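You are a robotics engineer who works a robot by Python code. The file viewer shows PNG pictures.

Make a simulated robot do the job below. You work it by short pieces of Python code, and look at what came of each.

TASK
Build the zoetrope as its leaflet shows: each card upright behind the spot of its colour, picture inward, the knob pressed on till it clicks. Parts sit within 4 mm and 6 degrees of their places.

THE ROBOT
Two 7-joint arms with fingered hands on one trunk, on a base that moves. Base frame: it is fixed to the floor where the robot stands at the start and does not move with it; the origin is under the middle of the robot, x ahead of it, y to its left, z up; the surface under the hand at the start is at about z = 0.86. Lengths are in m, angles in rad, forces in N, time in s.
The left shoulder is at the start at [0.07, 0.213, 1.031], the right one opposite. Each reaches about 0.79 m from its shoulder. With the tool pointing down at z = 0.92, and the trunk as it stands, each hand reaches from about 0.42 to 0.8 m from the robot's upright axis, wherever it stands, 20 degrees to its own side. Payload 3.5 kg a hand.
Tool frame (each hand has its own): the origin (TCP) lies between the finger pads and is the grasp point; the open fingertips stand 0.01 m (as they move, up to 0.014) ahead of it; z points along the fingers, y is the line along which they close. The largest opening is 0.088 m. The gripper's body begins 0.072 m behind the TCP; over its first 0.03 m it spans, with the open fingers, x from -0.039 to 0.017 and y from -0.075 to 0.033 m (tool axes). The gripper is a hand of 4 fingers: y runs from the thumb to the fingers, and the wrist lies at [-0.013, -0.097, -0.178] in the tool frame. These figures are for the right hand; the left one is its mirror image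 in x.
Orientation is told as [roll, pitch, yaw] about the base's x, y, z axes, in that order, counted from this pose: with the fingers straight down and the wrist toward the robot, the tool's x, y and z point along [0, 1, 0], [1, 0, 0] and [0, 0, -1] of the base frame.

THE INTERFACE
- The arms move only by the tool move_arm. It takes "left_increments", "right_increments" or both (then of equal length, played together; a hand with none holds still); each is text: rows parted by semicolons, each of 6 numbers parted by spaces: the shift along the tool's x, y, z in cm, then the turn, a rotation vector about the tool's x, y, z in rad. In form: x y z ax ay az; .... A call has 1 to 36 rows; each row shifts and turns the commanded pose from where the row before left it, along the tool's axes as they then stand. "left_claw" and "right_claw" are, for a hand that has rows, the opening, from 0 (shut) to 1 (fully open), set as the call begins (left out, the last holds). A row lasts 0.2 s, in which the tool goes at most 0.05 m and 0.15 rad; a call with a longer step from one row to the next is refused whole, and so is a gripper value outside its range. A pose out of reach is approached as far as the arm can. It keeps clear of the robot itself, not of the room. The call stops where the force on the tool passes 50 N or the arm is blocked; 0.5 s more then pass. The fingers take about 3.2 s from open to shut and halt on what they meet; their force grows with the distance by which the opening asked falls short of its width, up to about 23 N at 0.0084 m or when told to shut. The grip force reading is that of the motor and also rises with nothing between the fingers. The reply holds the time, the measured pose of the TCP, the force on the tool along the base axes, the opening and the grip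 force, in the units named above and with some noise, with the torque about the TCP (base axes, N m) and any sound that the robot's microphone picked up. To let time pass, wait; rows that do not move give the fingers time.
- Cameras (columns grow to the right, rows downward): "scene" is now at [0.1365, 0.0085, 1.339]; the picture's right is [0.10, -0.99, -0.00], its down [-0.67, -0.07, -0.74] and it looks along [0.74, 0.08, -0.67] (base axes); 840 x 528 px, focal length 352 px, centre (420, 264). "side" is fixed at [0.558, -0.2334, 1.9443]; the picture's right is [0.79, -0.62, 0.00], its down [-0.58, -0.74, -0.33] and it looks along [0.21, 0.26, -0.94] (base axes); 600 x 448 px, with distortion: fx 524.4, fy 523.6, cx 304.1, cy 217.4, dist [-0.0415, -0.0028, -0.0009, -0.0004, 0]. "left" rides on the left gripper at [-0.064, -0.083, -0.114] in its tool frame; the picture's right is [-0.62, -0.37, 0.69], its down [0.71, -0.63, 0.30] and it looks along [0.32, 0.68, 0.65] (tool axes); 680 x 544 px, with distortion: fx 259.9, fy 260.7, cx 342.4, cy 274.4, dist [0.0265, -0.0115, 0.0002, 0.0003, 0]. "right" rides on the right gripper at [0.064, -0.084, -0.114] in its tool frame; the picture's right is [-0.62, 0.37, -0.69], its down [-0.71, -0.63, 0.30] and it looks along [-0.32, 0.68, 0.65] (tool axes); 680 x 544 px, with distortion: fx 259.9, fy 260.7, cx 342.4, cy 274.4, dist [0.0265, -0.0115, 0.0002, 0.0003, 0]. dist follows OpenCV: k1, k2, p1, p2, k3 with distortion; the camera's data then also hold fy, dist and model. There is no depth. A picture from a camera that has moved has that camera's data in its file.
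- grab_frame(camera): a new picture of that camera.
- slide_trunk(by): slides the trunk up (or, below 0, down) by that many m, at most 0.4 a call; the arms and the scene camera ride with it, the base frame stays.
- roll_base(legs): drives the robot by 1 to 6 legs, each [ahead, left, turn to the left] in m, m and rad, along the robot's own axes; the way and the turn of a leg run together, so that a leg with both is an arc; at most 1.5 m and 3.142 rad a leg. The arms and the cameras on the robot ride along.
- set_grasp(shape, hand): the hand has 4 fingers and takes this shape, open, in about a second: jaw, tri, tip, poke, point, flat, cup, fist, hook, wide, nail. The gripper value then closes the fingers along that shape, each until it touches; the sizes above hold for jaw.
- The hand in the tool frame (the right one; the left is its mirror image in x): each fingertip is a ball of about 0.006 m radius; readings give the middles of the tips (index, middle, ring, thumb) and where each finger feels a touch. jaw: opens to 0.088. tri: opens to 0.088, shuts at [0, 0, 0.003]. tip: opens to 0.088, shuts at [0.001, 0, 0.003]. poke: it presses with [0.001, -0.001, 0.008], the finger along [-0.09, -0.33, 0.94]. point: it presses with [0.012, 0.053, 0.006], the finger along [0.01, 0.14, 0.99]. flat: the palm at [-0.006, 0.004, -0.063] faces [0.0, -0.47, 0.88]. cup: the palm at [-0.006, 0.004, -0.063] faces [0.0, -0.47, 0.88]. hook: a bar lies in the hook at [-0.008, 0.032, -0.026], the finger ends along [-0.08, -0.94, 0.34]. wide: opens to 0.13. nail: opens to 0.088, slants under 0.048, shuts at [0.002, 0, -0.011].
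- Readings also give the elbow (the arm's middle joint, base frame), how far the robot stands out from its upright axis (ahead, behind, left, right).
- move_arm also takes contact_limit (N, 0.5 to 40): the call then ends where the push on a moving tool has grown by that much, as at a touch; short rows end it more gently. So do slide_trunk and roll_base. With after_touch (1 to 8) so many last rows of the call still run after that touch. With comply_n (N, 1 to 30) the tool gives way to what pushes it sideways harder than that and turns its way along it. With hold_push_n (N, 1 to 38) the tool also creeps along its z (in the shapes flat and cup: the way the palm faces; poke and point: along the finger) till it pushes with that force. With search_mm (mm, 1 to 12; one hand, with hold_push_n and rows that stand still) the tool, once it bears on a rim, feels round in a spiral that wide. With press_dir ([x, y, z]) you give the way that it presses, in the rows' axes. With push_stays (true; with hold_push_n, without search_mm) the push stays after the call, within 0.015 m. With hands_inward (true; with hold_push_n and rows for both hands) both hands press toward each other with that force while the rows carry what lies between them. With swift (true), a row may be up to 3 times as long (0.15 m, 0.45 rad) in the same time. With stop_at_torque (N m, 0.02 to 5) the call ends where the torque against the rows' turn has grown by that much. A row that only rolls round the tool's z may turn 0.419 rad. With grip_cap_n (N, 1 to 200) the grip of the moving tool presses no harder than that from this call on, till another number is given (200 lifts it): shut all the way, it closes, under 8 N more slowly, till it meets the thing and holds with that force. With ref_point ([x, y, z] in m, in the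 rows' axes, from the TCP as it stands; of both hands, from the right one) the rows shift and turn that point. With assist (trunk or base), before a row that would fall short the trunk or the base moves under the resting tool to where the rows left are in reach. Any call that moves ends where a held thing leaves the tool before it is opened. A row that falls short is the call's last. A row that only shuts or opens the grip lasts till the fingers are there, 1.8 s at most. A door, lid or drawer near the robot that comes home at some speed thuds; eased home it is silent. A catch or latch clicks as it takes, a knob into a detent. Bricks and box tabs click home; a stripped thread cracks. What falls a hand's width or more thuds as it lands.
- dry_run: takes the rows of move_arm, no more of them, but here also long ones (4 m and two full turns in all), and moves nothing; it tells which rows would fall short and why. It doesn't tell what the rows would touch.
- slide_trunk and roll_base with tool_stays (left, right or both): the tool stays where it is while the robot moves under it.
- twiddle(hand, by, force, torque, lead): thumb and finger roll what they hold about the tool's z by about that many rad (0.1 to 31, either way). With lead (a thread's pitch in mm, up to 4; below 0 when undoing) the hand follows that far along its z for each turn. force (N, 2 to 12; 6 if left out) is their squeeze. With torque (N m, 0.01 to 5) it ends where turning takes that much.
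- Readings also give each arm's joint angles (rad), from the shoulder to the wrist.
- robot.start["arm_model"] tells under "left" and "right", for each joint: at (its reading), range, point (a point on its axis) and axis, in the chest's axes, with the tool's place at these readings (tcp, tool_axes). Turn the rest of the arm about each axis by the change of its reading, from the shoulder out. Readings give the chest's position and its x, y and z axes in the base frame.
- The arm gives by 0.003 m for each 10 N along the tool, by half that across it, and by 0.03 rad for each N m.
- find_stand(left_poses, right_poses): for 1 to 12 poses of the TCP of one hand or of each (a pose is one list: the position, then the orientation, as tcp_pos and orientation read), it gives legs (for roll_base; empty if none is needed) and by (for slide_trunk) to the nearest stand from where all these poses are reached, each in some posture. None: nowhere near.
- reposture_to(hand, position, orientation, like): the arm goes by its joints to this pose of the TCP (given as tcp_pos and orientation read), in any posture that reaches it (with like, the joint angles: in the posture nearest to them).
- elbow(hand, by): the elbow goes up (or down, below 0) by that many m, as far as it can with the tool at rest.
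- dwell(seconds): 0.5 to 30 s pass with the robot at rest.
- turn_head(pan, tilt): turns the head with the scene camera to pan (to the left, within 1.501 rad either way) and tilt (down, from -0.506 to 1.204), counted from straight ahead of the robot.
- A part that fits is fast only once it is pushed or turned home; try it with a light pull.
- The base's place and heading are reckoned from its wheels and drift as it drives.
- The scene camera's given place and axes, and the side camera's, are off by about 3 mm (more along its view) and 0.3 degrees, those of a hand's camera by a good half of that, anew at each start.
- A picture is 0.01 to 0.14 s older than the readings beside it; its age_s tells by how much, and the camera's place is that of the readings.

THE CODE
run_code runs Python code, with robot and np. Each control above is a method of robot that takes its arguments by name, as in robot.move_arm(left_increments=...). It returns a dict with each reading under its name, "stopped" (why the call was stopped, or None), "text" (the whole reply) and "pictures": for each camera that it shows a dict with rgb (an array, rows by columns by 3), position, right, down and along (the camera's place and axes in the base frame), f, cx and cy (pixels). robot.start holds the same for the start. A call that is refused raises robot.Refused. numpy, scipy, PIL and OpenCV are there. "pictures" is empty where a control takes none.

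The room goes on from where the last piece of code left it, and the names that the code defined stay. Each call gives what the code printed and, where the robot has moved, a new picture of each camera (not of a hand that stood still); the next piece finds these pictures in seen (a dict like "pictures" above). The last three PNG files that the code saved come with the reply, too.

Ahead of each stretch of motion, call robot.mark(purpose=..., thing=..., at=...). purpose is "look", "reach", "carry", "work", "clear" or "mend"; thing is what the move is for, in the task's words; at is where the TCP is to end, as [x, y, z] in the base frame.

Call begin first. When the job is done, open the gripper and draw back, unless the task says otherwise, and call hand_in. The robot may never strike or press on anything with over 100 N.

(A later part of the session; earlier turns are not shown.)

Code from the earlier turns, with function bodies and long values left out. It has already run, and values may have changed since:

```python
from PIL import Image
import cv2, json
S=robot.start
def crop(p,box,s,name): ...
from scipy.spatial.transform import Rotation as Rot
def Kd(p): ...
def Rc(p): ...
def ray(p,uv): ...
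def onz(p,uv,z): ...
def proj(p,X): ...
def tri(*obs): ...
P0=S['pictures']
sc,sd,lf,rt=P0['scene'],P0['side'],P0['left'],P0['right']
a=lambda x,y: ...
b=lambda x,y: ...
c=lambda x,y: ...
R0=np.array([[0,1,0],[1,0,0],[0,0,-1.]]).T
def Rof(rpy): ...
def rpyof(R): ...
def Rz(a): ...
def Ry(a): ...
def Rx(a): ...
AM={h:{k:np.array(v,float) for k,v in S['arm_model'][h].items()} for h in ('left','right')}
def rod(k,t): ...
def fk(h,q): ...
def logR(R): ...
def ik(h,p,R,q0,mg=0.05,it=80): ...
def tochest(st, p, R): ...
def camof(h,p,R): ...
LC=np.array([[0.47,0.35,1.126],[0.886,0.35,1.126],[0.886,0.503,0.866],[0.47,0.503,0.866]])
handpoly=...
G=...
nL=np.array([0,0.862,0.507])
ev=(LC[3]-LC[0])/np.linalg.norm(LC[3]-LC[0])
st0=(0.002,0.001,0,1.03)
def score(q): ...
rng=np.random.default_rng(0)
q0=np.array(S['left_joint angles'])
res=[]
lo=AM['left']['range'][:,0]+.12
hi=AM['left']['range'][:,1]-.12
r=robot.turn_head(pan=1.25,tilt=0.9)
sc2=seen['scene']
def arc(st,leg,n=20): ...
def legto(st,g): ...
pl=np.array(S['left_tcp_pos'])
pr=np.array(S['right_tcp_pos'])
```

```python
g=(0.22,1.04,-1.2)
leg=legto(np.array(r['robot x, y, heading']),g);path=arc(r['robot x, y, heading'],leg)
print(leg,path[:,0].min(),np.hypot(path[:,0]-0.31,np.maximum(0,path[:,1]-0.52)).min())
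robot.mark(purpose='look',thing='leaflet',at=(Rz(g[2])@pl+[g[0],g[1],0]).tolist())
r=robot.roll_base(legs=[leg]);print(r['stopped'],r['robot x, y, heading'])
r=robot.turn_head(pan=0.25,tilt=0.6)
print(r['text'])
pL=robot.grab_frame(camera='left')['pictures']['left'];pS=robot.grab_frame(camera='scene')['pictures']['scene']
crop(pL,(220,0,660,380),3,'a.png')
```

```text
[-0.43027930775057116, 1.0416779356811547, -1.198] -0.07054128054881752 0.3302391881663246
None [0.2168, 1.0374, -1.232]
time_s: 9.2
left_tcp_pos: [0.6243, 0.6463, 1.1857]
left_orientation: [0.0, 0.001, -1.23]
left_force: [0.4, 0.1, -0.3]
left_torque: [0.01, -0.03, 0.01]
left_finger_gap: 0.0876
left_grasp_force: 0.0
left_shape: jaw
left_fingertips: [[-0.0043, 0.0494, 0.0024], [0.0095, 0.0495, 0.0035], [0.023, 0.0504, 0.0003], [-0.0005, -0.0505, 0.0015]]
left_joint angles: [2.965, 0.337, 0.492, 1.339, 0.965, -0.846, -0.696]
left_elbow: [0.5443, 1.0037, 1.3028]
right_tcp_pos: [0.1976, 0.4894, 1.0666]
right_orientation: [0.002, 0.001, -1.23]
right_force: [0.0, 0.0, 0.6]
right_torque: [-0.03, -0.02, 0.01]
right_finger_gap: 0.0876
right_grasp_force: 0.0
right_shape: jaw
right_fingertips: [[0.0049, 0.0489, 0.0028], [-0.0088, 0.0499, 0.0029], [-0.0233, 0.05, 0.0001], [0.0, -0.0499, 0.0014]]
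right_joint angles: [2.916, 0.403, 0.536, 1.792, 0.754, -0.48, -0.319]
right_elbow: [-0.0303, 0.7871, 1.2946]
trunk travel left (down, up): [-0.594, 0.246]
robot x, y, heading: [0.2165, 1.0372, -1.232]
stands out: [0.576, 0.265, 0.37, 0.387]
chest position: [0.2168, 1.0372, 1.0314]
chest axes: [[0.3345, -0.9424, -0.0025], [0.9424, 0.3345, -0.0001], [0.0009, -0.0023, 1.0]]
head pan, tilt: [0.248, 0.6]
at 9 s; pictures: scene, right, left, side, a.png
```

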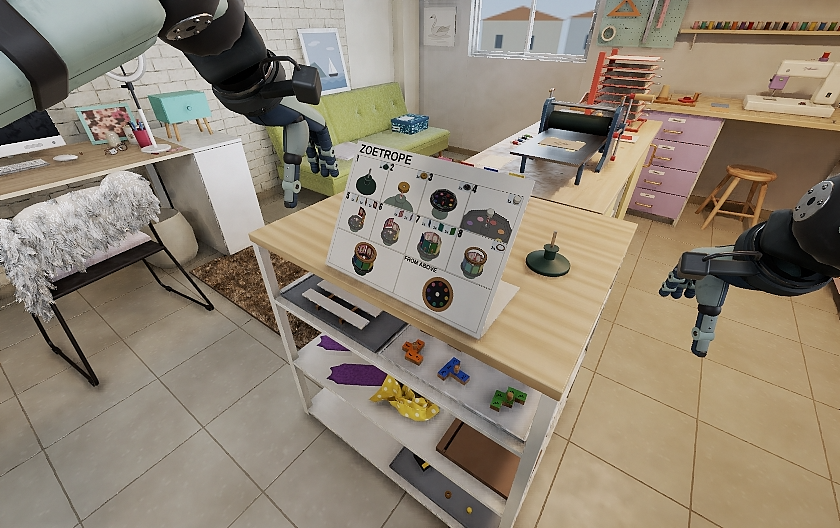

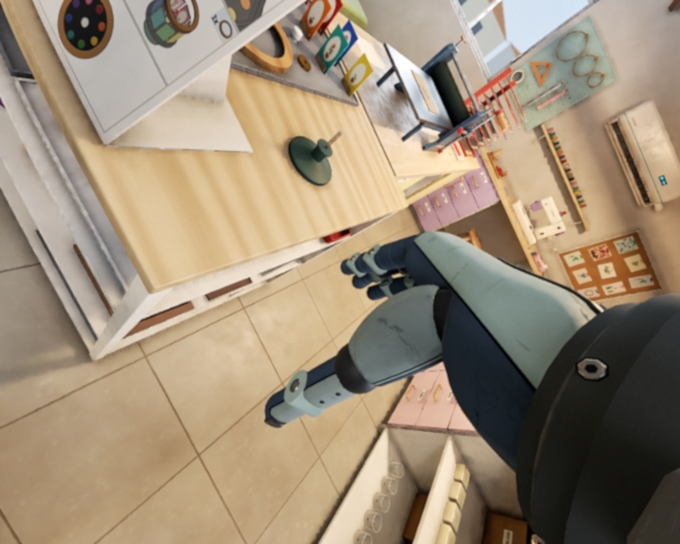

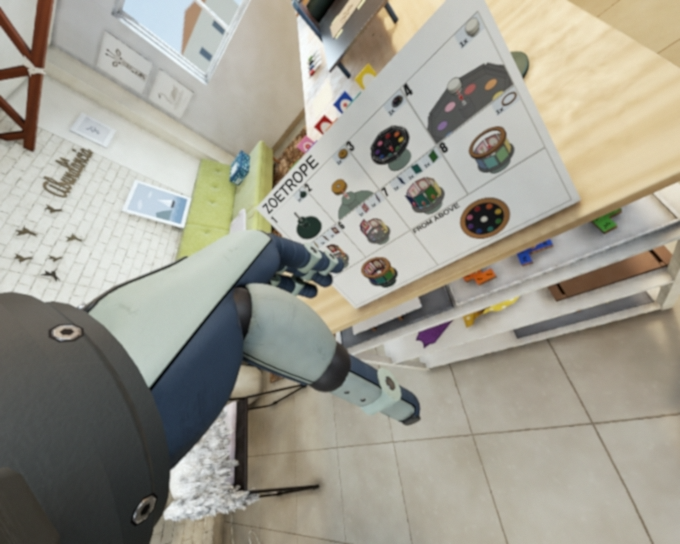

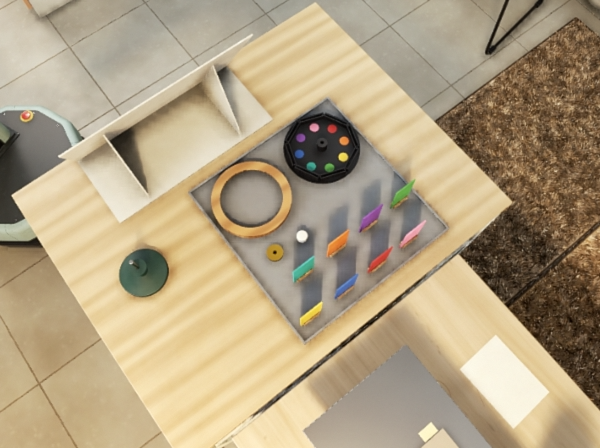

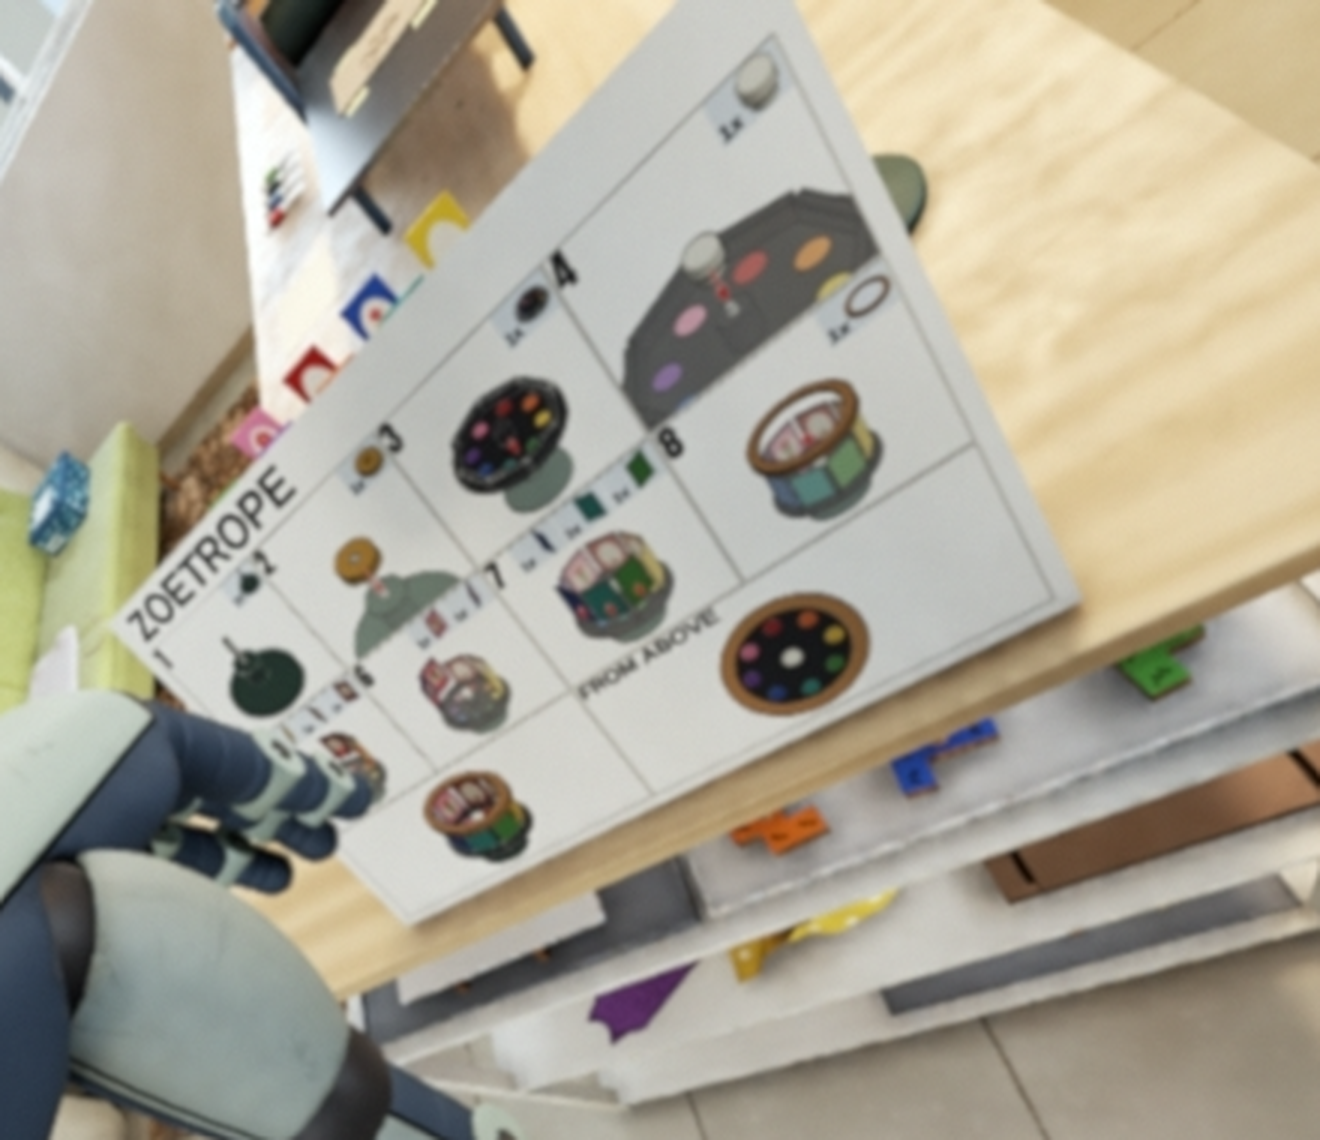

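```python
def grab(cam,n=1):
    ps=[robot.grab_frame(camera=cam)['pictures'][cam] for _ in range(n)]
    p=dict(ps[-1]);p['f32']=np.mean([q['rgb'].astype(np.float32) for q in ps],0);p['rgb']=p['f32'].round().astype(np.uint8)
    for k in ('position','right','down','along'):p[k]=np.mean([q[k] for q in ps],0)
    return p
def sharp(im,s=1.2,k=1.2):
    im=im.astype(np.float32);return np.clip(im+k*(im-cv2.GaussianBlur(im,(0,0),s)),0,255).astype(np.uint8)
pL=grab('left',6);pS=grab('scene',6);pR=grab('right',4);sd1=grab('side',8)
def flat(im,c4,name):
    H=cv2.getPerspectiveTransform(np.float32(c4),np.float32([(0,0),(1400,0),(1400,1000),(0,1000)]))
    Image.fromarray(cv2.warpPerspective(im,H,(1400,1000),flags=cv2.INTER_LANCZOS4)).save(name)
flat(sharp(pL['f32']),[(256,208),(470,-22),(580,201),(356,307)],'a.png')
flat(pS['rgb'],[(358,140),(535,178),(479,339),(326,263)],'b.png')
crop(sharp(pR['f32']),(0,0,400,200),3.5,'c.png')
```

```text
at 9 s; pictures: a.png, b.png, c.png
```

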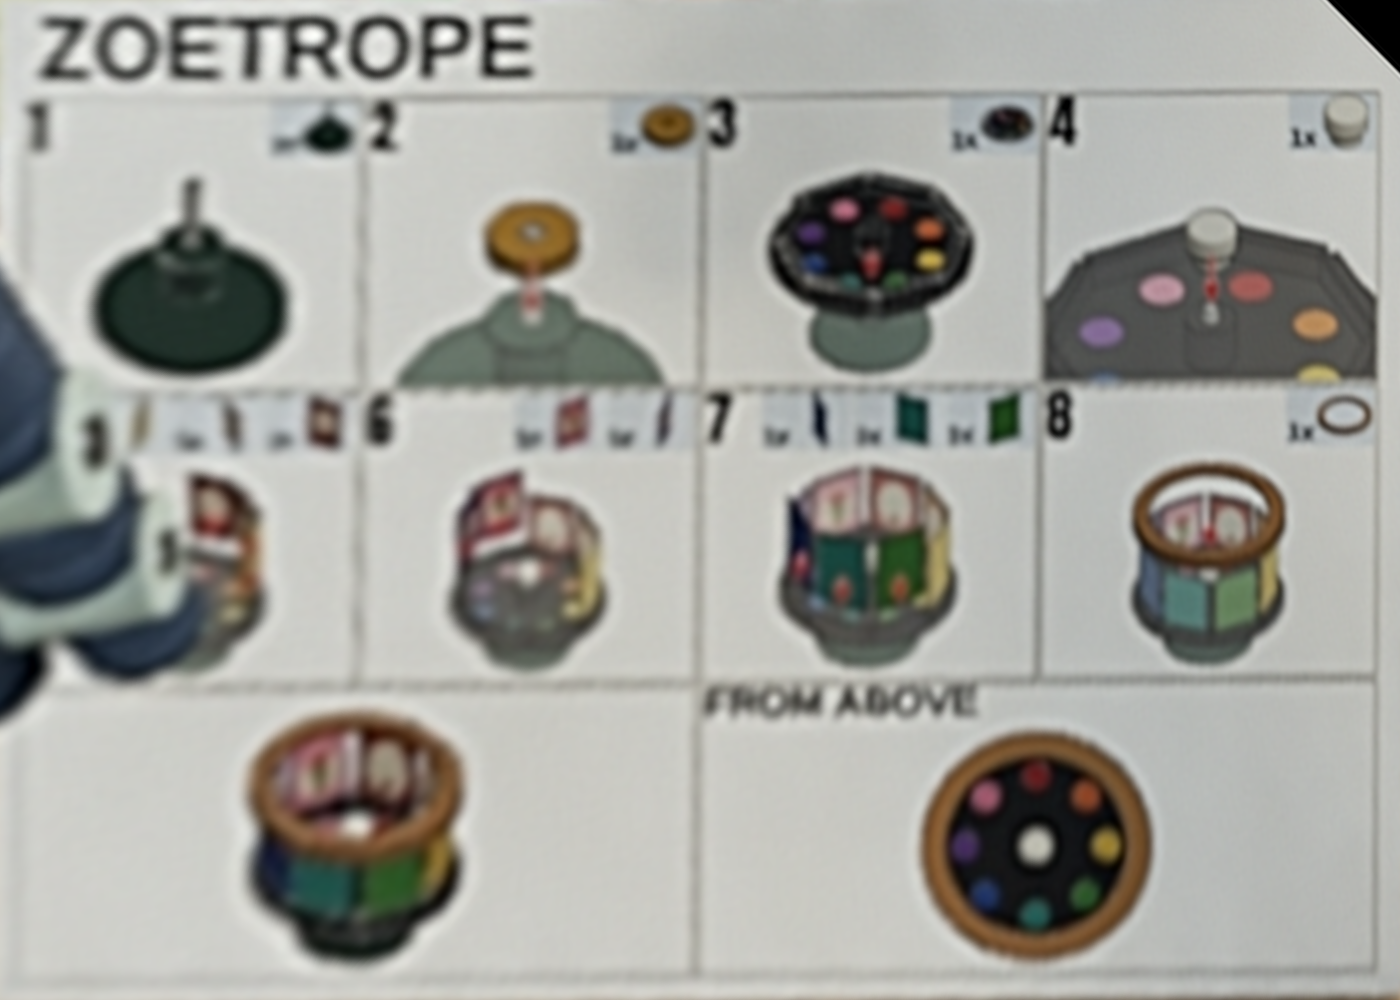

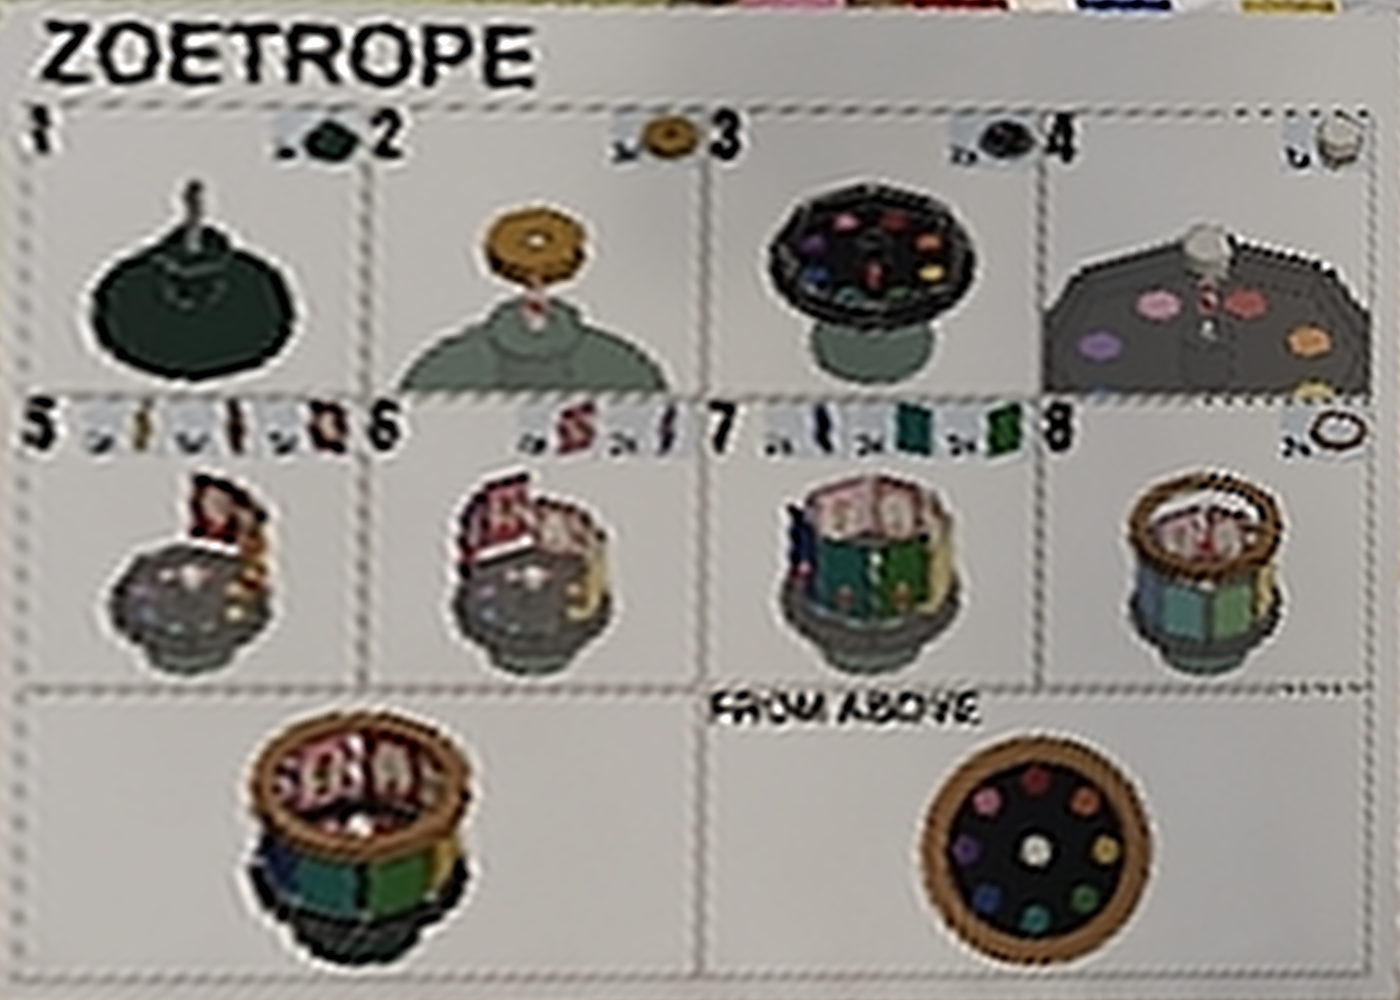

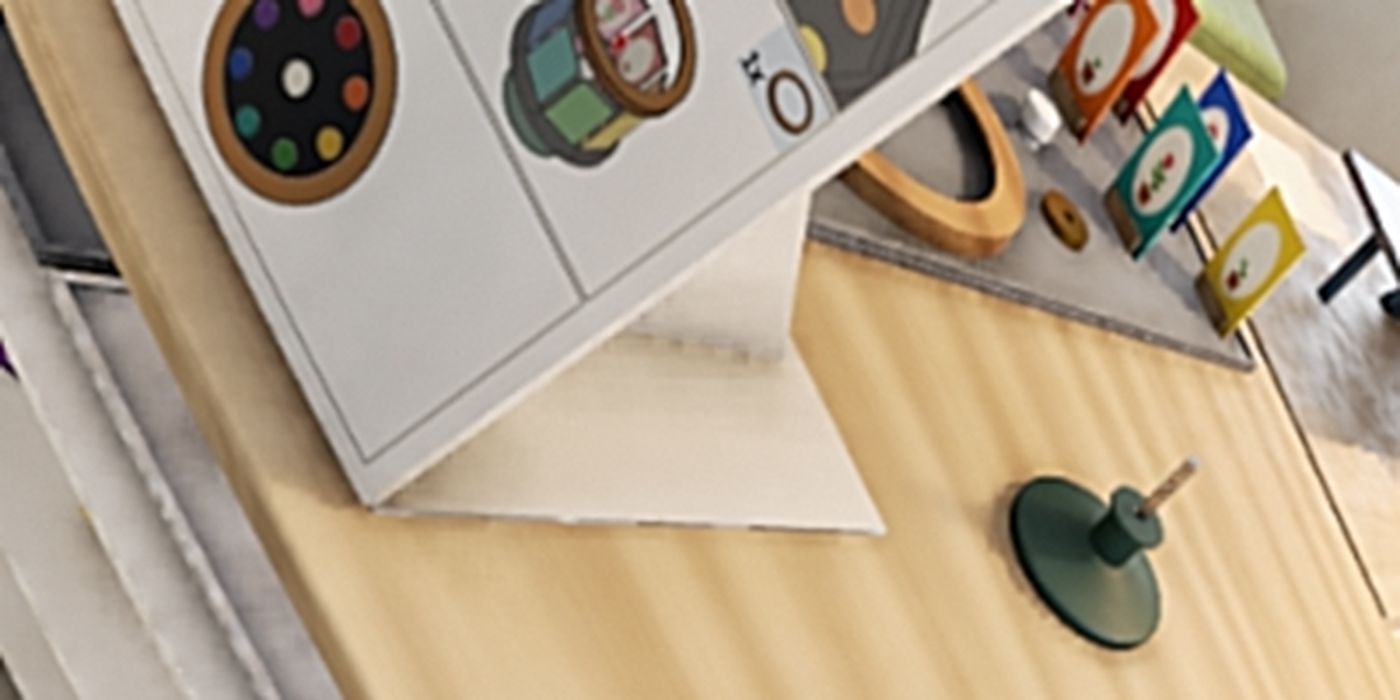

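```python
from PIL import ImageDraw
def view(p,box,s,name,lines=(),pts=(),gam=1.0,sh=0,grid=10):
    im=p['f32'] if 'f32' in p else p['rgb'].astype(np.float32)
    if sh: im=sharp(im,1.0,sh).astype(np.float32)
    im=255*(np.clip(im,0,255)/255)**gam
    x0,y0,x1,y1=box;M=np.array([[s,0,-x0*s],[0,s,-y0*s]],float)
    o=cv2.warpAffine(im,M,(int((x1-x0)*s),int((y1-y0)*s)),flags=cv2.INTER_CUBIC)
    I=Image.fromarray(np.clip(o,0,255).astype(np.uint8));d=ImageDraw.Draw(I)
    for x in range(int(np.ceil(x0/grid)*grid),int(x1),grid): d.line([((x-x0)*s,0),((x-x0)*s,8)],fill=(255,0,0));d.text(((x-x0)*s+2,8),str(x),fill=(255,0,0))
    for y in range(int(np.ceil(y0/grid)*grid),int(y1),grid): d.line([(0,(y-y0)*s),(8,(y-y0)*s)],fill=(255,0,0));d.text((10,(y-y0)*s-4),str(y),fill=(255,0,0))
    cols=[(0,255,255),(255,0,255),(0,255,0),(255,255,0),(255,0,0)]
    for i,L in enumerate(lines):
        uv=(proj(p,L)-[x0,y0])*s;d.line([tuple(u) for u in uv],fill=cols[i%5],width=1)
    for X in pts:
        u=(proj(p,X)[0]-[x0,y0])*s;d.ellipse([u[0]-2,u[1]-2,u[0]+2,u[1]+2],outline=(255,0,255))
    if name: I.save(name)
    return I
view(sd1,(275,100,375,195),11,'a.png',gam=0.6,sh=1)
view(sd1,(255,165,440,335),7,'b.png',sh=0.7)
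view(rt,(130,0,370,240),5,'c.png',gam=0.8,sh=0.7)
```

```text
at 9 s; pictures: a.png, b.png, c.png
```

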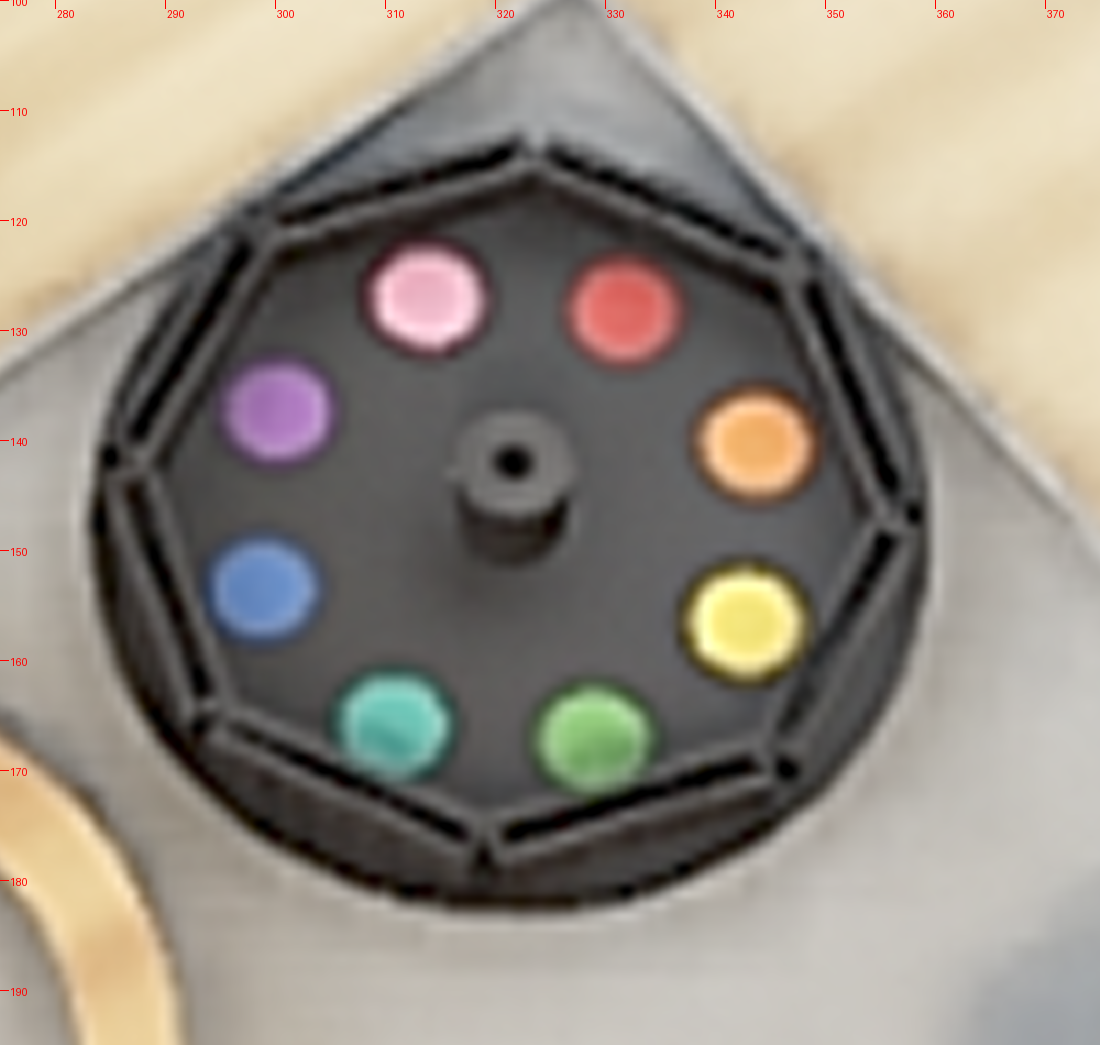

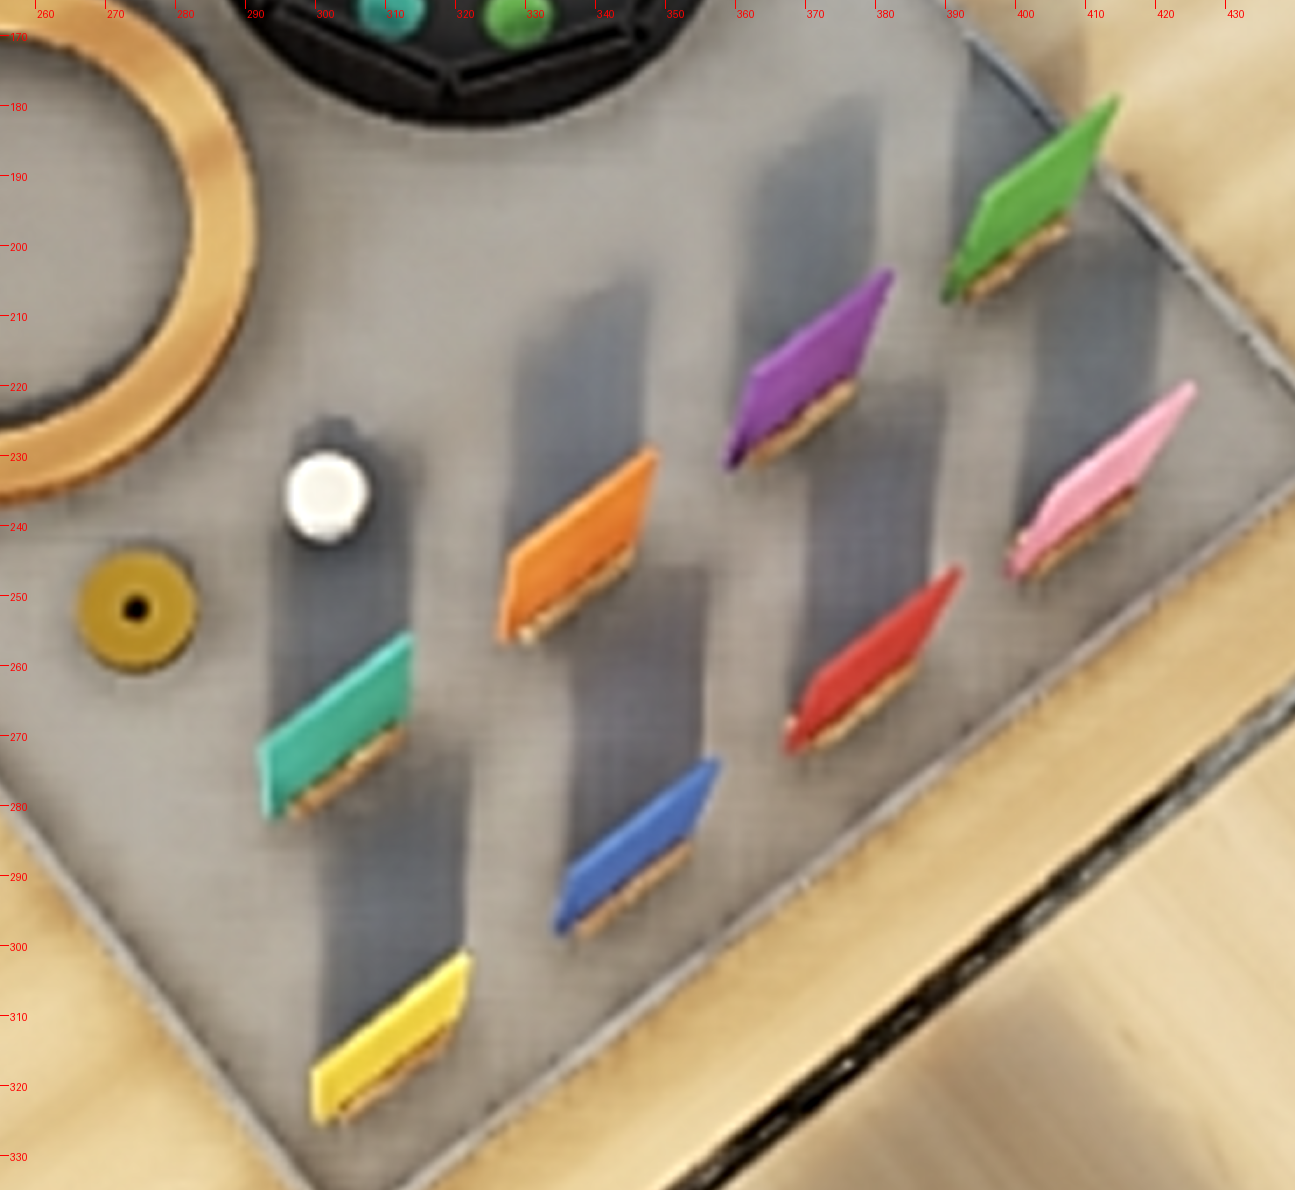

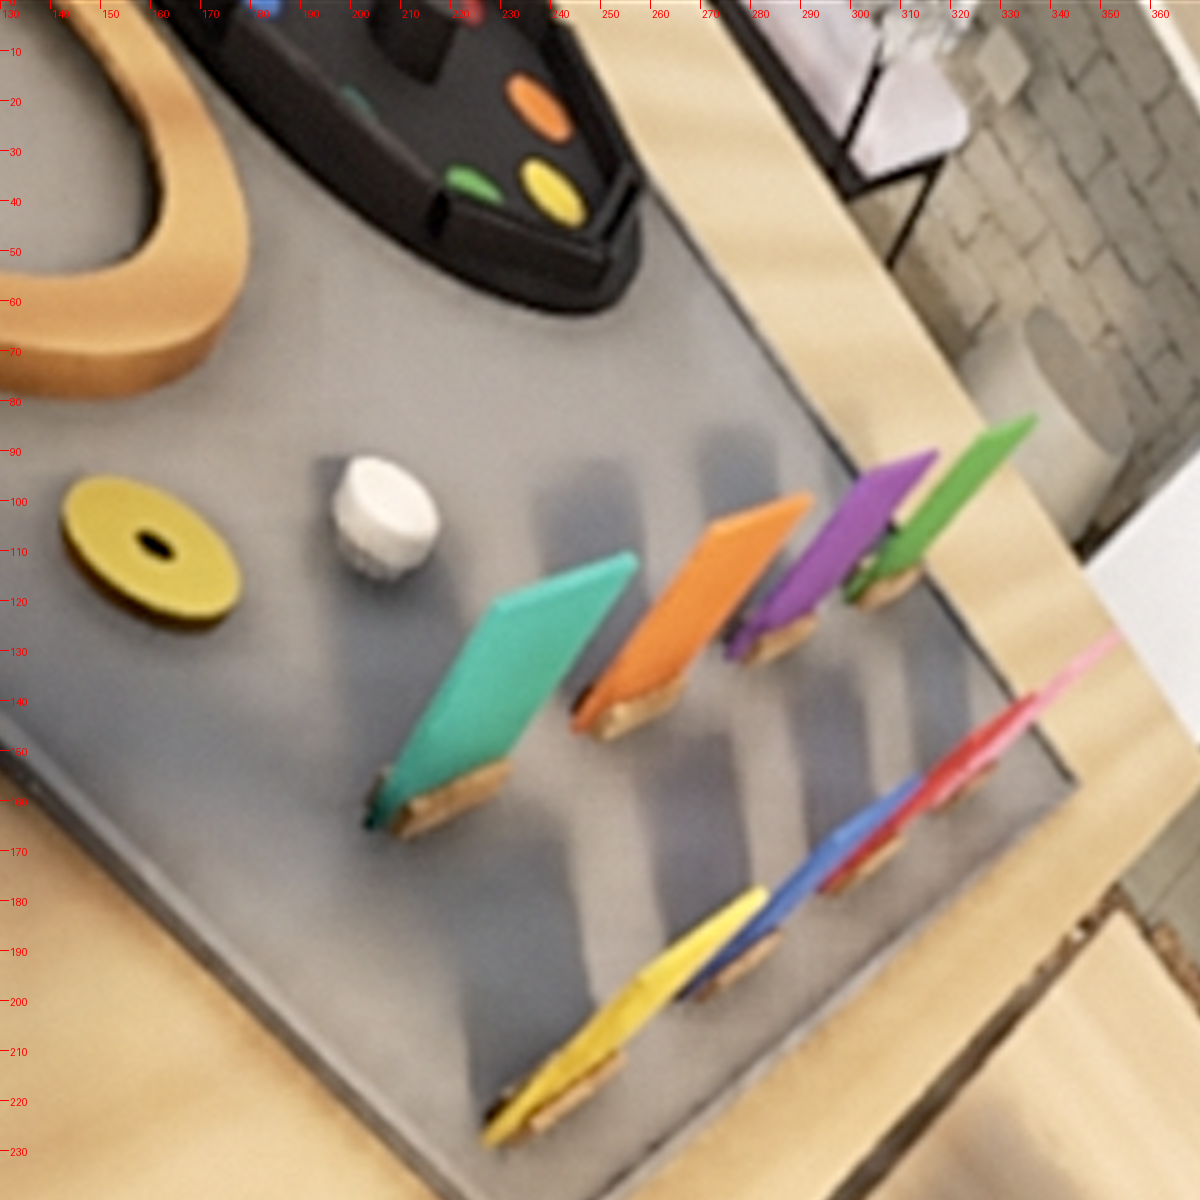

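```python
B=lambda x,y:(255+x/7,165+y/7);C=lambda x,y:(130+x/5,y/5)
obs={'teal':[(B(262,748),C(495,603),c(801,281)),(B(410,636),C(635,555),c(678,263)),(B(271,819),C(371,828),c(826,432))],
'orange':[(B(509,556),C(712,525),c(606,246)),(B(655,448),C(812,495),c(519,232)),(B(503,641),C(577,731),c(655,381))],
'purple':[(B(749,376),C(864,475),c(472,219)),(B(891,269),C(940,452),c(402,209)),(B(728,469),C(728,661),c(521,341))],
'green':[(B(983,199),C(980,436),c(359,197)),(B(1120,94),C(1040,415),c(307,191)),(B(946,300),C(846,602),c(419,308))],
'yellow':[(B(314,1073),C(640,978),c(1146,80)),(B(468,954),C(765,890),c(974,71)),(B(320,1123),C(487,1143),c(1133,283))],
'blue':[(B(569,873),C(832,838),c(875,64)),(B(719,759),C(922,776),c(748,62)),(B(557,934),C(682,997),c(892,241))],
'red':[(B(816,679),None,c(679,59)),(B(962,567),C(1036,695),c(585,56)),(B(787,751),C(823,892),c(716,213))],
'pink':[(B(1056,489),None,c(531,55)),(B(1196,382),C(1120,635),c(458,53)),(B(1010,575),None,c(580,193))]}
CARD0={}
for k,v in obs.items():
    out=[tri(*[(p,u) for p,u in zip((sd1,rt,lf),o) if u is not None]) for o in v]
    X=[o[0] for o in out];CARD0[k]=(X[0]+X[1])/2
    print(k,X,np.linalg.norm(X[0]-X[1]).round(4),np.linalg.norm(X[0]-X[2]).round(4),out[0][1])
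A=lambda x,y:(275+x/11,100+y/11)
sp={'pink':(428,298),'red':(624,310),'orange':(756,443),'yellow':(746,622),'green':(594,738),'teal':(394,725),'blue':(263,588),'purple':(277,412)}
spl={'pink':(150,644),'red':(157,594),'orange':(193,545),'yellow':(243,522),'purple':(179,668)}
for k in spl: print(k,tri((sd1,A(*sp[k])),(lf,c(*spl[k]))))
X=np.array([onz(sd1,A(*sp[k]),0.875) for k in sp]);cc=X.mean(0);print(cc,np.linalg.norm(X-cc,axis=1),np.degrees(np.arctan2(*(X-cc)[:,1::-1].T)))
print('slot mid',[np.linalg.norm(onz(sd1,A(*u),0.893)[:2]-cc[:2]) for u in [(395,183),(670,200),(850,390),(190,340),(630,797),(345,777)]])
print('ring',[onz(sd1,b(*u),0.885) for u in [(453,535),(696,535),(574,423),(574,650),(481,535),(668,535),(574,449),(574,622)]])
for z in (0.2,0.25,0.3):
    print(z,[Rz(1.232)[:2,:2]@(onz(sd1,u,z)[:2]-[0.2165,1.0372]) for u in [(0,110),(10,106),(45,105),(70,121),(80,133),(0,240),(35,240)]])
view(sd1,(0,90,110,260),7,'a.png')
view(sc,(120,380,620,528),2.6,'b.png')
view(pS,(440,200,680,528),3.5,'c.png')
```

```text
teal [array([ 0.6878, -0.0313,  0.9574]), array([ 0.7404, -0.0307,  0.9561]), array([ 0.6894, -0.0317,  0.871 ])] 0.0526 0.0864 [[0.3, -0.1], [0.9, -1.1], [1.2, 0.9]]
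orange [array([ 0.7762, -0.0302,  0.9572]), array([ 0.8293, -0.0305,  0.9557]), array([ 0.7779, -0.0314,  0.8702])] 0.0531 0.087 [[0.4, -0.1], [0.9, -1.4], [1.3, 1.1]]
purple [array([ 0.8632, -0.0307,  0.956 ]), array([ 0.9177, -0.0307,  0.9548]), array([ 0.8675, -0.031 ,  0.8691])] 0.0545 0.087 [[0.2, 0.4], [1.1, -0.9], [0.3, 1.3]]
green [array([ 0.953 , -0.0305,  0.956 ]), array([ 1.0072, -0.0303,  0.955 ]), array([ 0.9562, -0.0308,  0.8698])] 0.0542 0.0863 [[0.4, 0.0], [1.3, -1.5], [1.1, 1.6]]
yellow [array([ 0.6447, -0.1099,  0.957 ]), array([ 0.6973, -0.1101,  0.956 ]), array([ 0.6452, -0.1109,  0.8701])] 0.0526 0.0869 [[0.2, -0.5], [0.9, -0.5], [1.8, 0.6]]
blue [array([ 0.7325, -0.1097,  0.9565]), array([ 0.7858, -0.1101,  0.9558]), array([ 0.7344, -0.1107,  0.871 ])] 0.0533 0.0856 [[0.1, -0.3], [1.3, -0.7], [1.3, 1.2]]
red [array([ 0.8204, -0.1097,  0.9582]), array([ 0.8745, -0.1105,  0.9552]), array([ 0.8232, -0.1109,  0.8703])] 0.0542 0.088 [[0.0, -0.3], [0.4, -0.1]]
pink [array([ 0.9093, -0.1098,  0.9585]), array([ 0.9643, -0.1106,  0.9538]), array([ 0.9113, -0.1102,  0.8724])] 0.0552 0.0861 [[0.0, -0.0], [0.0, -0.0]]
pink (array([0.9441, 0.2255, 0.8804]), [[-0.1, -0.4], [0.4, -0.1]])
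red (array([0.9746, 0.1979, 0.8802]), [[-0.1, -0.3], [0.3, -0.1]])
orange (array([0.9767, 0.1572, 0.8805]), [[-0.1, -0.5], [0.5, -0.1]])
yellow (array([0.949 , 0.1268, 0.8806]), [[-0.1, -0.6], [0.5, -0.2]])
purple (array([0.9025, 0.2232, 0.8816]), [[-0.1, -0.4], [0.4, -0.1]])
[0.9275 0.1764 0.875 ] [0.0536 0.0539 0.0539 0.054  0.0533 0.0536 0.0537 0.0539] [  70.1812   25.1386  -19.8214  -64.9131 -109.949  -154.8545  160.2093  115.6283]
slot mid [np.float64(0.07192953313125748), np.float64(0.07208807011530459), np.float64(0.07202341277548738), np.float64(0.07296762099777074), np.float64(0.07551818252388284), np.float64(0.07592553444274751)]
ring [array([0.6567, 0.2237, 0.885 ]), array([0.7956, 0.1153, 0.885 ]), array([0.7787, 0.2423, 0.885 ]), array([0.6745, 0.0989, 0.885 ]), array([0.6728, 0.2111, 0.885 ]), array([0.7797, 0.1278, 0.885 ]), array([0.7662, 0.2251, 0.885 ]), array([0.6868, 0.1158, 0.885 ])]
0.2 [array([-0.2518,  0.1583]), array([-0.2306,  0.1926]), array([-0.1156,  0.2698]), array([0.0153, 0.2689]), array([0.0825, 0.2502]), array([ 0.1208, -0.2284]), array([ 0.2271, -0.1599])]
0.25 [array([-0.207 ,  0.1509]), array([-0.1864,  0.1842]), array([-0.0747,  0.2592]), array([0.0525, 0.2583]), array([0.1177, 0.2402]), array([ 0.155 , -0.2247]), array([ 0.2582, -0.1582])]
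0.3 [array([-0.1622,  0.1435]), array([-0.1421,  0.1758]), array([-0.0338,  0.2486]), array([0.0896, 0.2477]), array([0.1529, 0.2301]), array([ 0.1891, -0.221 ]), array([ 0.2893, -0.1564])]
at 9 s; pictures: a.png, b.png, c.png
```

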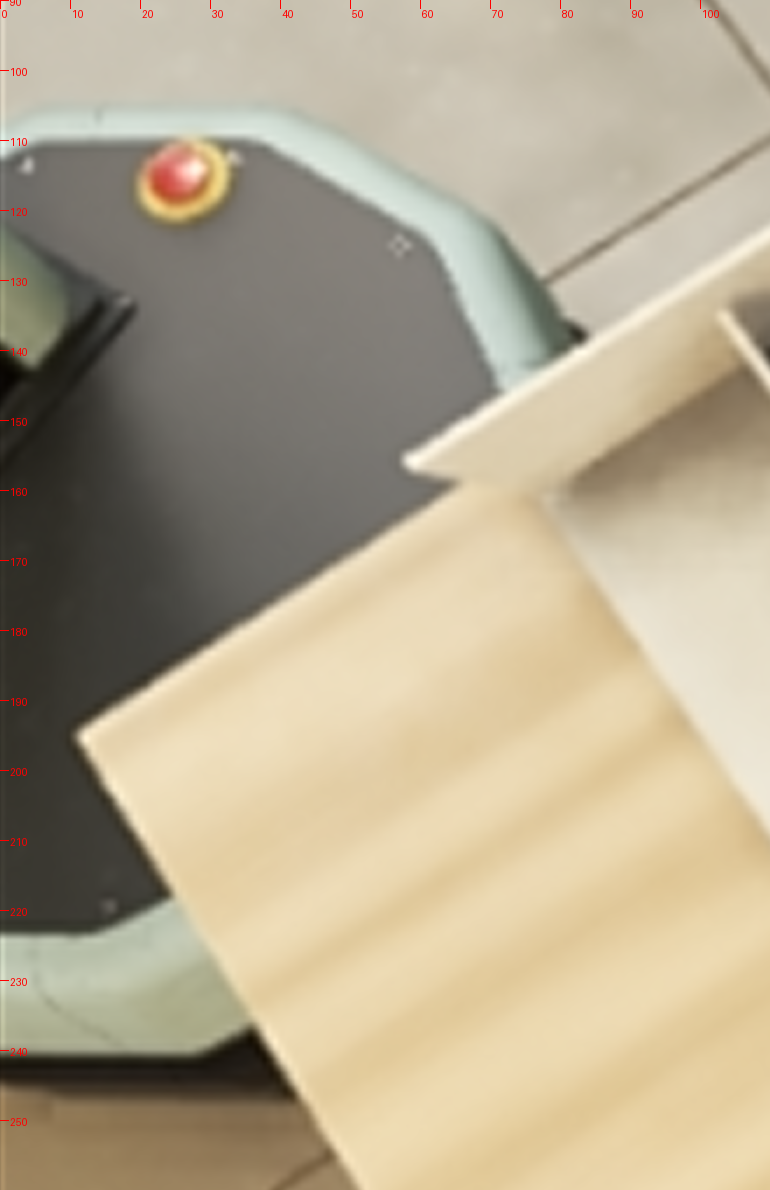

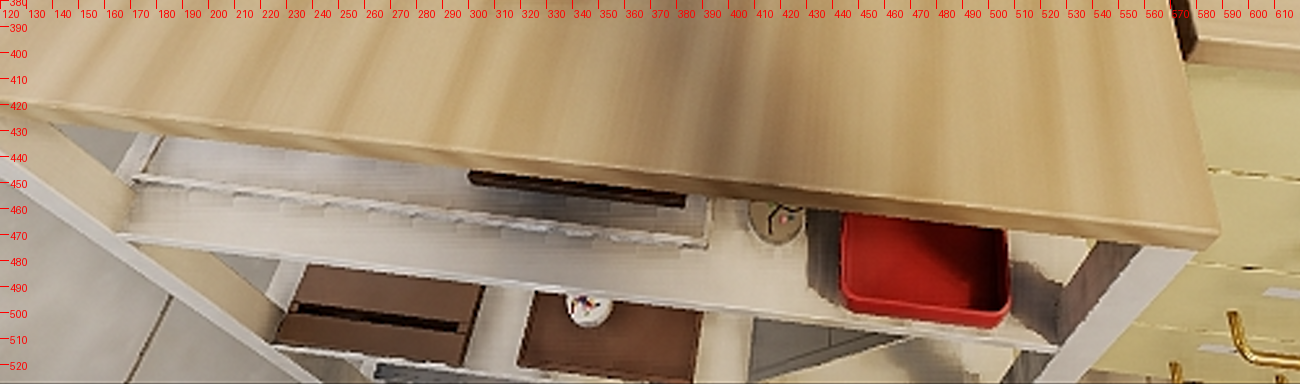

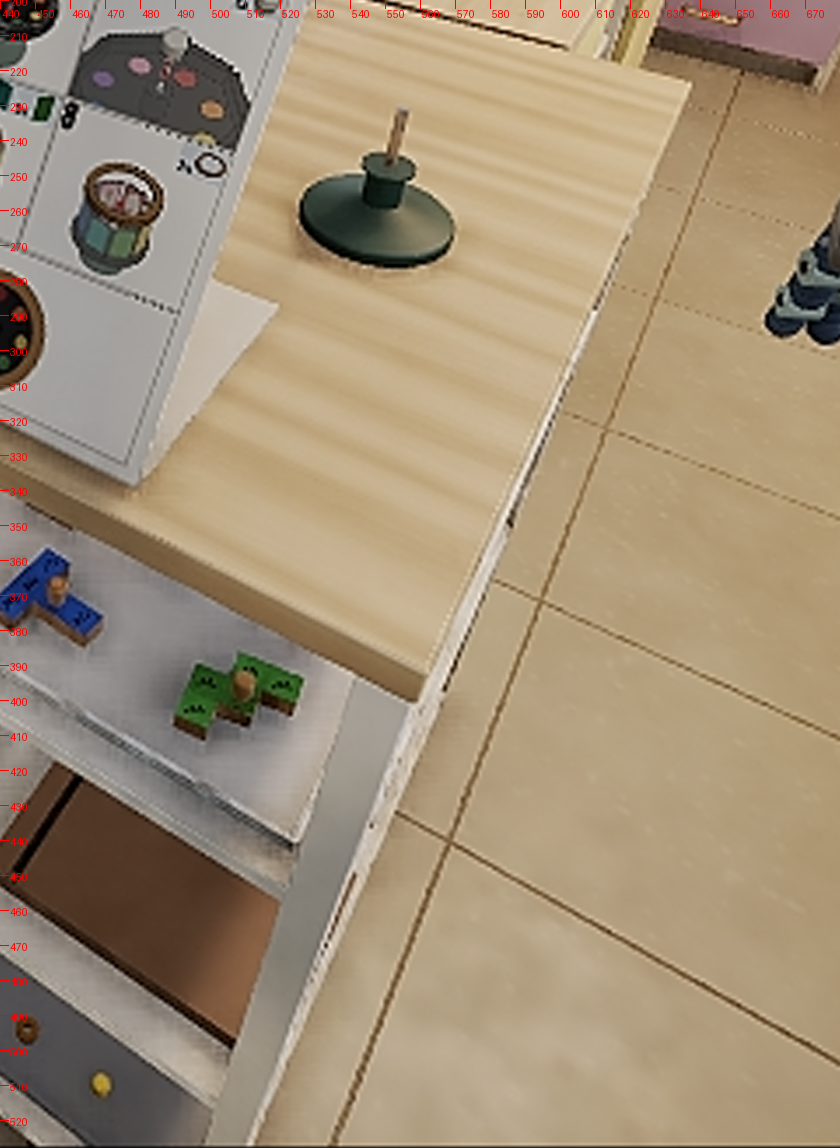

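```python
import time
qR0=np.array(S['right_joint angles'])
def seeds(h,n=8):
    rg=AM[h]['range'];g=np.random.default_rng(1)
    return [AM[h]['at']]+[g.uniform(rg[:,0],rg[:,1]) for _ in range(n)]
def margin(h,q):
    rg=AM[h]['range'];return np.minimum(q-rg[:,0],rg[:,1]-q)
def feas(h,st,p,R,mg=0.08,n=6):
    pc,Rc_=tochest(st,p,R);sgn=1 if h=='right' else -1
    w=pc+Rc_@[-0.013*sgn,-0.097,-0.178]
    if np.linalg.norm(w-AM[h]['point'][1])>0.58: return None
    for s in seeds(h,n):
        q,e=ik(h,pc,Rc_,s,mg)
        if e<1e-3: return q
    return None
def Rcard(az,tilt):
    # tool y at azimuth az; tilt about tool y (z leans to +tool x for tilt>0)
    return Rz(az)@R0@Ry(tilt)
# max shoulder-wrist distance
qq=qR0.copy();print([(e,np.round(max(np.linalg.norm(fk('right',np.r_[qq[:3],e,w,qq[5:]])[2][5]-AM['right']['point'][1]) for w in np.linspace(-1.4,1.4,29)),4)) for e in (0.04,0.2,0.4,0.6)])
for h in AM: print(h,np.linalg.norm(np.diff(AM[h]['point'],axis=0),axis=1))
t=time.time()
for st in [(0.03,-0.10,1.15,1.06),(0.03,-0.03,1.15,1.06)]:
    print(st)
    for k,c0 in CARD0.items():
        out=[]
        for az,sg in ((np.pi/2,-1),(-np.pi/2,1)):
            f=None
            for th in range(0,85,5):
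                f=feas('right',st,c0+[-0.008,0,-0.012],Rcard(az,sg*np.radians(th)),n=3)
                if f is not None: break
            out.append((th,None if f is None else f.round(2)))
        print(k,out)
    for nm,p in (('hub',[0.9275,0.176,0.895]),('knob',[.76,.035,.885]),('washer',[.696,.044,.874])):
        az=np.arctan2(p[1]-st[1],p[0]-0.25)
        for th in range(0,65,5):
            f=feas('right',st,p,Rz(az)@Ry(-np.radians(th))@R0,n=3)
            if f is not None:break
        print(nm,th,f)
print(time.time()-t)
```

```text
[(0.04, np.float64(0.59)), (0.2, np.float64(0.5917)), (0.4, np.float64(0.5887)), (0.6, np.float64(0.5797))]
left [0.0675 0.0885 0.2086 0.2234 0.0724 0.055 ]
right [0.0675 0.0885 0.2085 0.2235 0.0723 0.055 ]
(0.03, -0.1, 1.15, 1.06)
teal [(30, array([ 2.04,  1.95,  1.73,  1.83,  1.38,  0.04, -2.32])), (0, array([ 2.29,  0.48, -0.36,  1.13,  1.39, -1.01,  0.89]))]
orange [(0, array([ 2.34,  1.1 ,  0.14,  0.41,  1.01, -1.37, -2.38])), (0, array([ 1.79,  0.6 , -0.86,  0.38,  0.86, -1.71,  1.  ]))]
purple [(25, array([ 2.28,  1.19,  0.47,  0.37,  0.83, -0.95, -2.55])), (25, array([ 1.74,  0.67, -0.71,  0.27,  0.67, -1.32,  1.47]))]
green [(60, array([ 2.18,  1.45,  0.8 ,  0.67,  0.32, -0.41, -2.79])), (80, None)]
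yellow [(30, array([ 1.79,  2.25,  1.95,  2.01,  1.32, -0.16, -2.35])), (0, array([ 2.72,  0.61, -0.39,  1.6 ,  1.39, -0.69,  1.07]))]
blue [(30, array([ 1.8 ,  2.01,  1.91,  1.54,  1.34, -0.13, -2.63])), (0, array([ 2.28,  0.65, -0.46,  0.95,  1.39, -0.94,  0.69]))]
red [(10, array([ 2.44,  1.22, -0.07,  0.3 ,  0.65, -1.42, -2.29])), (5, array([ 1.81,  0.78, -0.81,  0.3 ,  0.76, -1.54,  1.05]))]
pink [(40, array([-0.31,  1.84,  2.49,  0.57, -0.36, -0.84, -1.78])), (35, array([ 1.74,  0.81, -0.58,  0.27,  0.72, -1.01,  1.43]))]
hub 25 [ 1.8568  0.8534  0.3529  0.5935  0.2598 -0.0465 -0.5163]
knob 0 [ 2.8514  1.4917  0.4603  1.5198  1.3043  0.4147 -0.7876]
washer 0 [ 1.6035  0.0007 -1.7692  1.8358 -1.3804  0.4496  0.6472]
(0.03, -0.03, 1.15, 1.06)
teal [(30, array([ 1.83,  2.12,  1.9 ,  1.8 ,  1.34, -0.12, -2.46])), (0, array([ 2.52,  0.61, -0.4 ,  1.32,  1.38, -0.79,  0.91]))]
orange [(0, array([ 2.52,  1.17, -0.17,  0.41,  0.92, -1.5 , -2.41])), (0, array([ 1.9 ,  0.67, -0.76,  0.52,  1.14, -1.48,  0.69]))]
purple [(25, array([ 2.42,  1.25,  0.2 ,  0.31,  0.76, -1.12, -2.56])), (20, array([ 1.81,  0.77, -0.68,  0.33,  0.77, -1.25,  1.23]))]
green [(60, array([ 1.13,  1.29, -2.19,  0.11,  0.68,  0.78,  1.46])), (60, array([1.61, 0.99, 1.47, 0.13, 0.75, 0.83, 0.31]))]
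yellow [(35, array([ 1.84,  2.42,  1.98,  1.96,  1.34, -0.22, -2.6 ])), (0, array([ 2.88,  0.61, -0.64,  1.71,  1.25, -0.62,  1.04]))]
blue [(0, array([ 2.89,  1.19, -0.61,  0.48,  1.32, -1.58, -2.92])), (0, array([ 2.51,  0.78, -0.52,  1.06,  1.39, -0.73,  0.66]))]
red [(15, array([ 2.7 ,  1.29, -0.34,  0.27,  0.69, -1.45, -2.48])), (0, array([ 1.84,  0.92, -0.87,  0.26,  0.63, -1.57,  1.01]))]
pink [(50, array([ 0.8 ,  1.77,  2.16,  0.63,  0.55, -0.72, -2.87])), (30, array([ 1.8 ,  0.94, -0.62,  0.26,  0.63, -1.03,  1.34]))]
hub 15 [ 1.9583  0.9407  0.3849  0.5889  0.4529 -0.197  -0.6379]
knob 0 [ 1.5754  0.278  -1.8357  1.604  -1.3788  0.4588  0.8177]
washer 0 [ 1.6398  0.1062 -1.7514  1.9424 -1.3771  0.4315  0.5623]
2.205528497695923
at 9 s; pictures: none, as the robot has not moved
```

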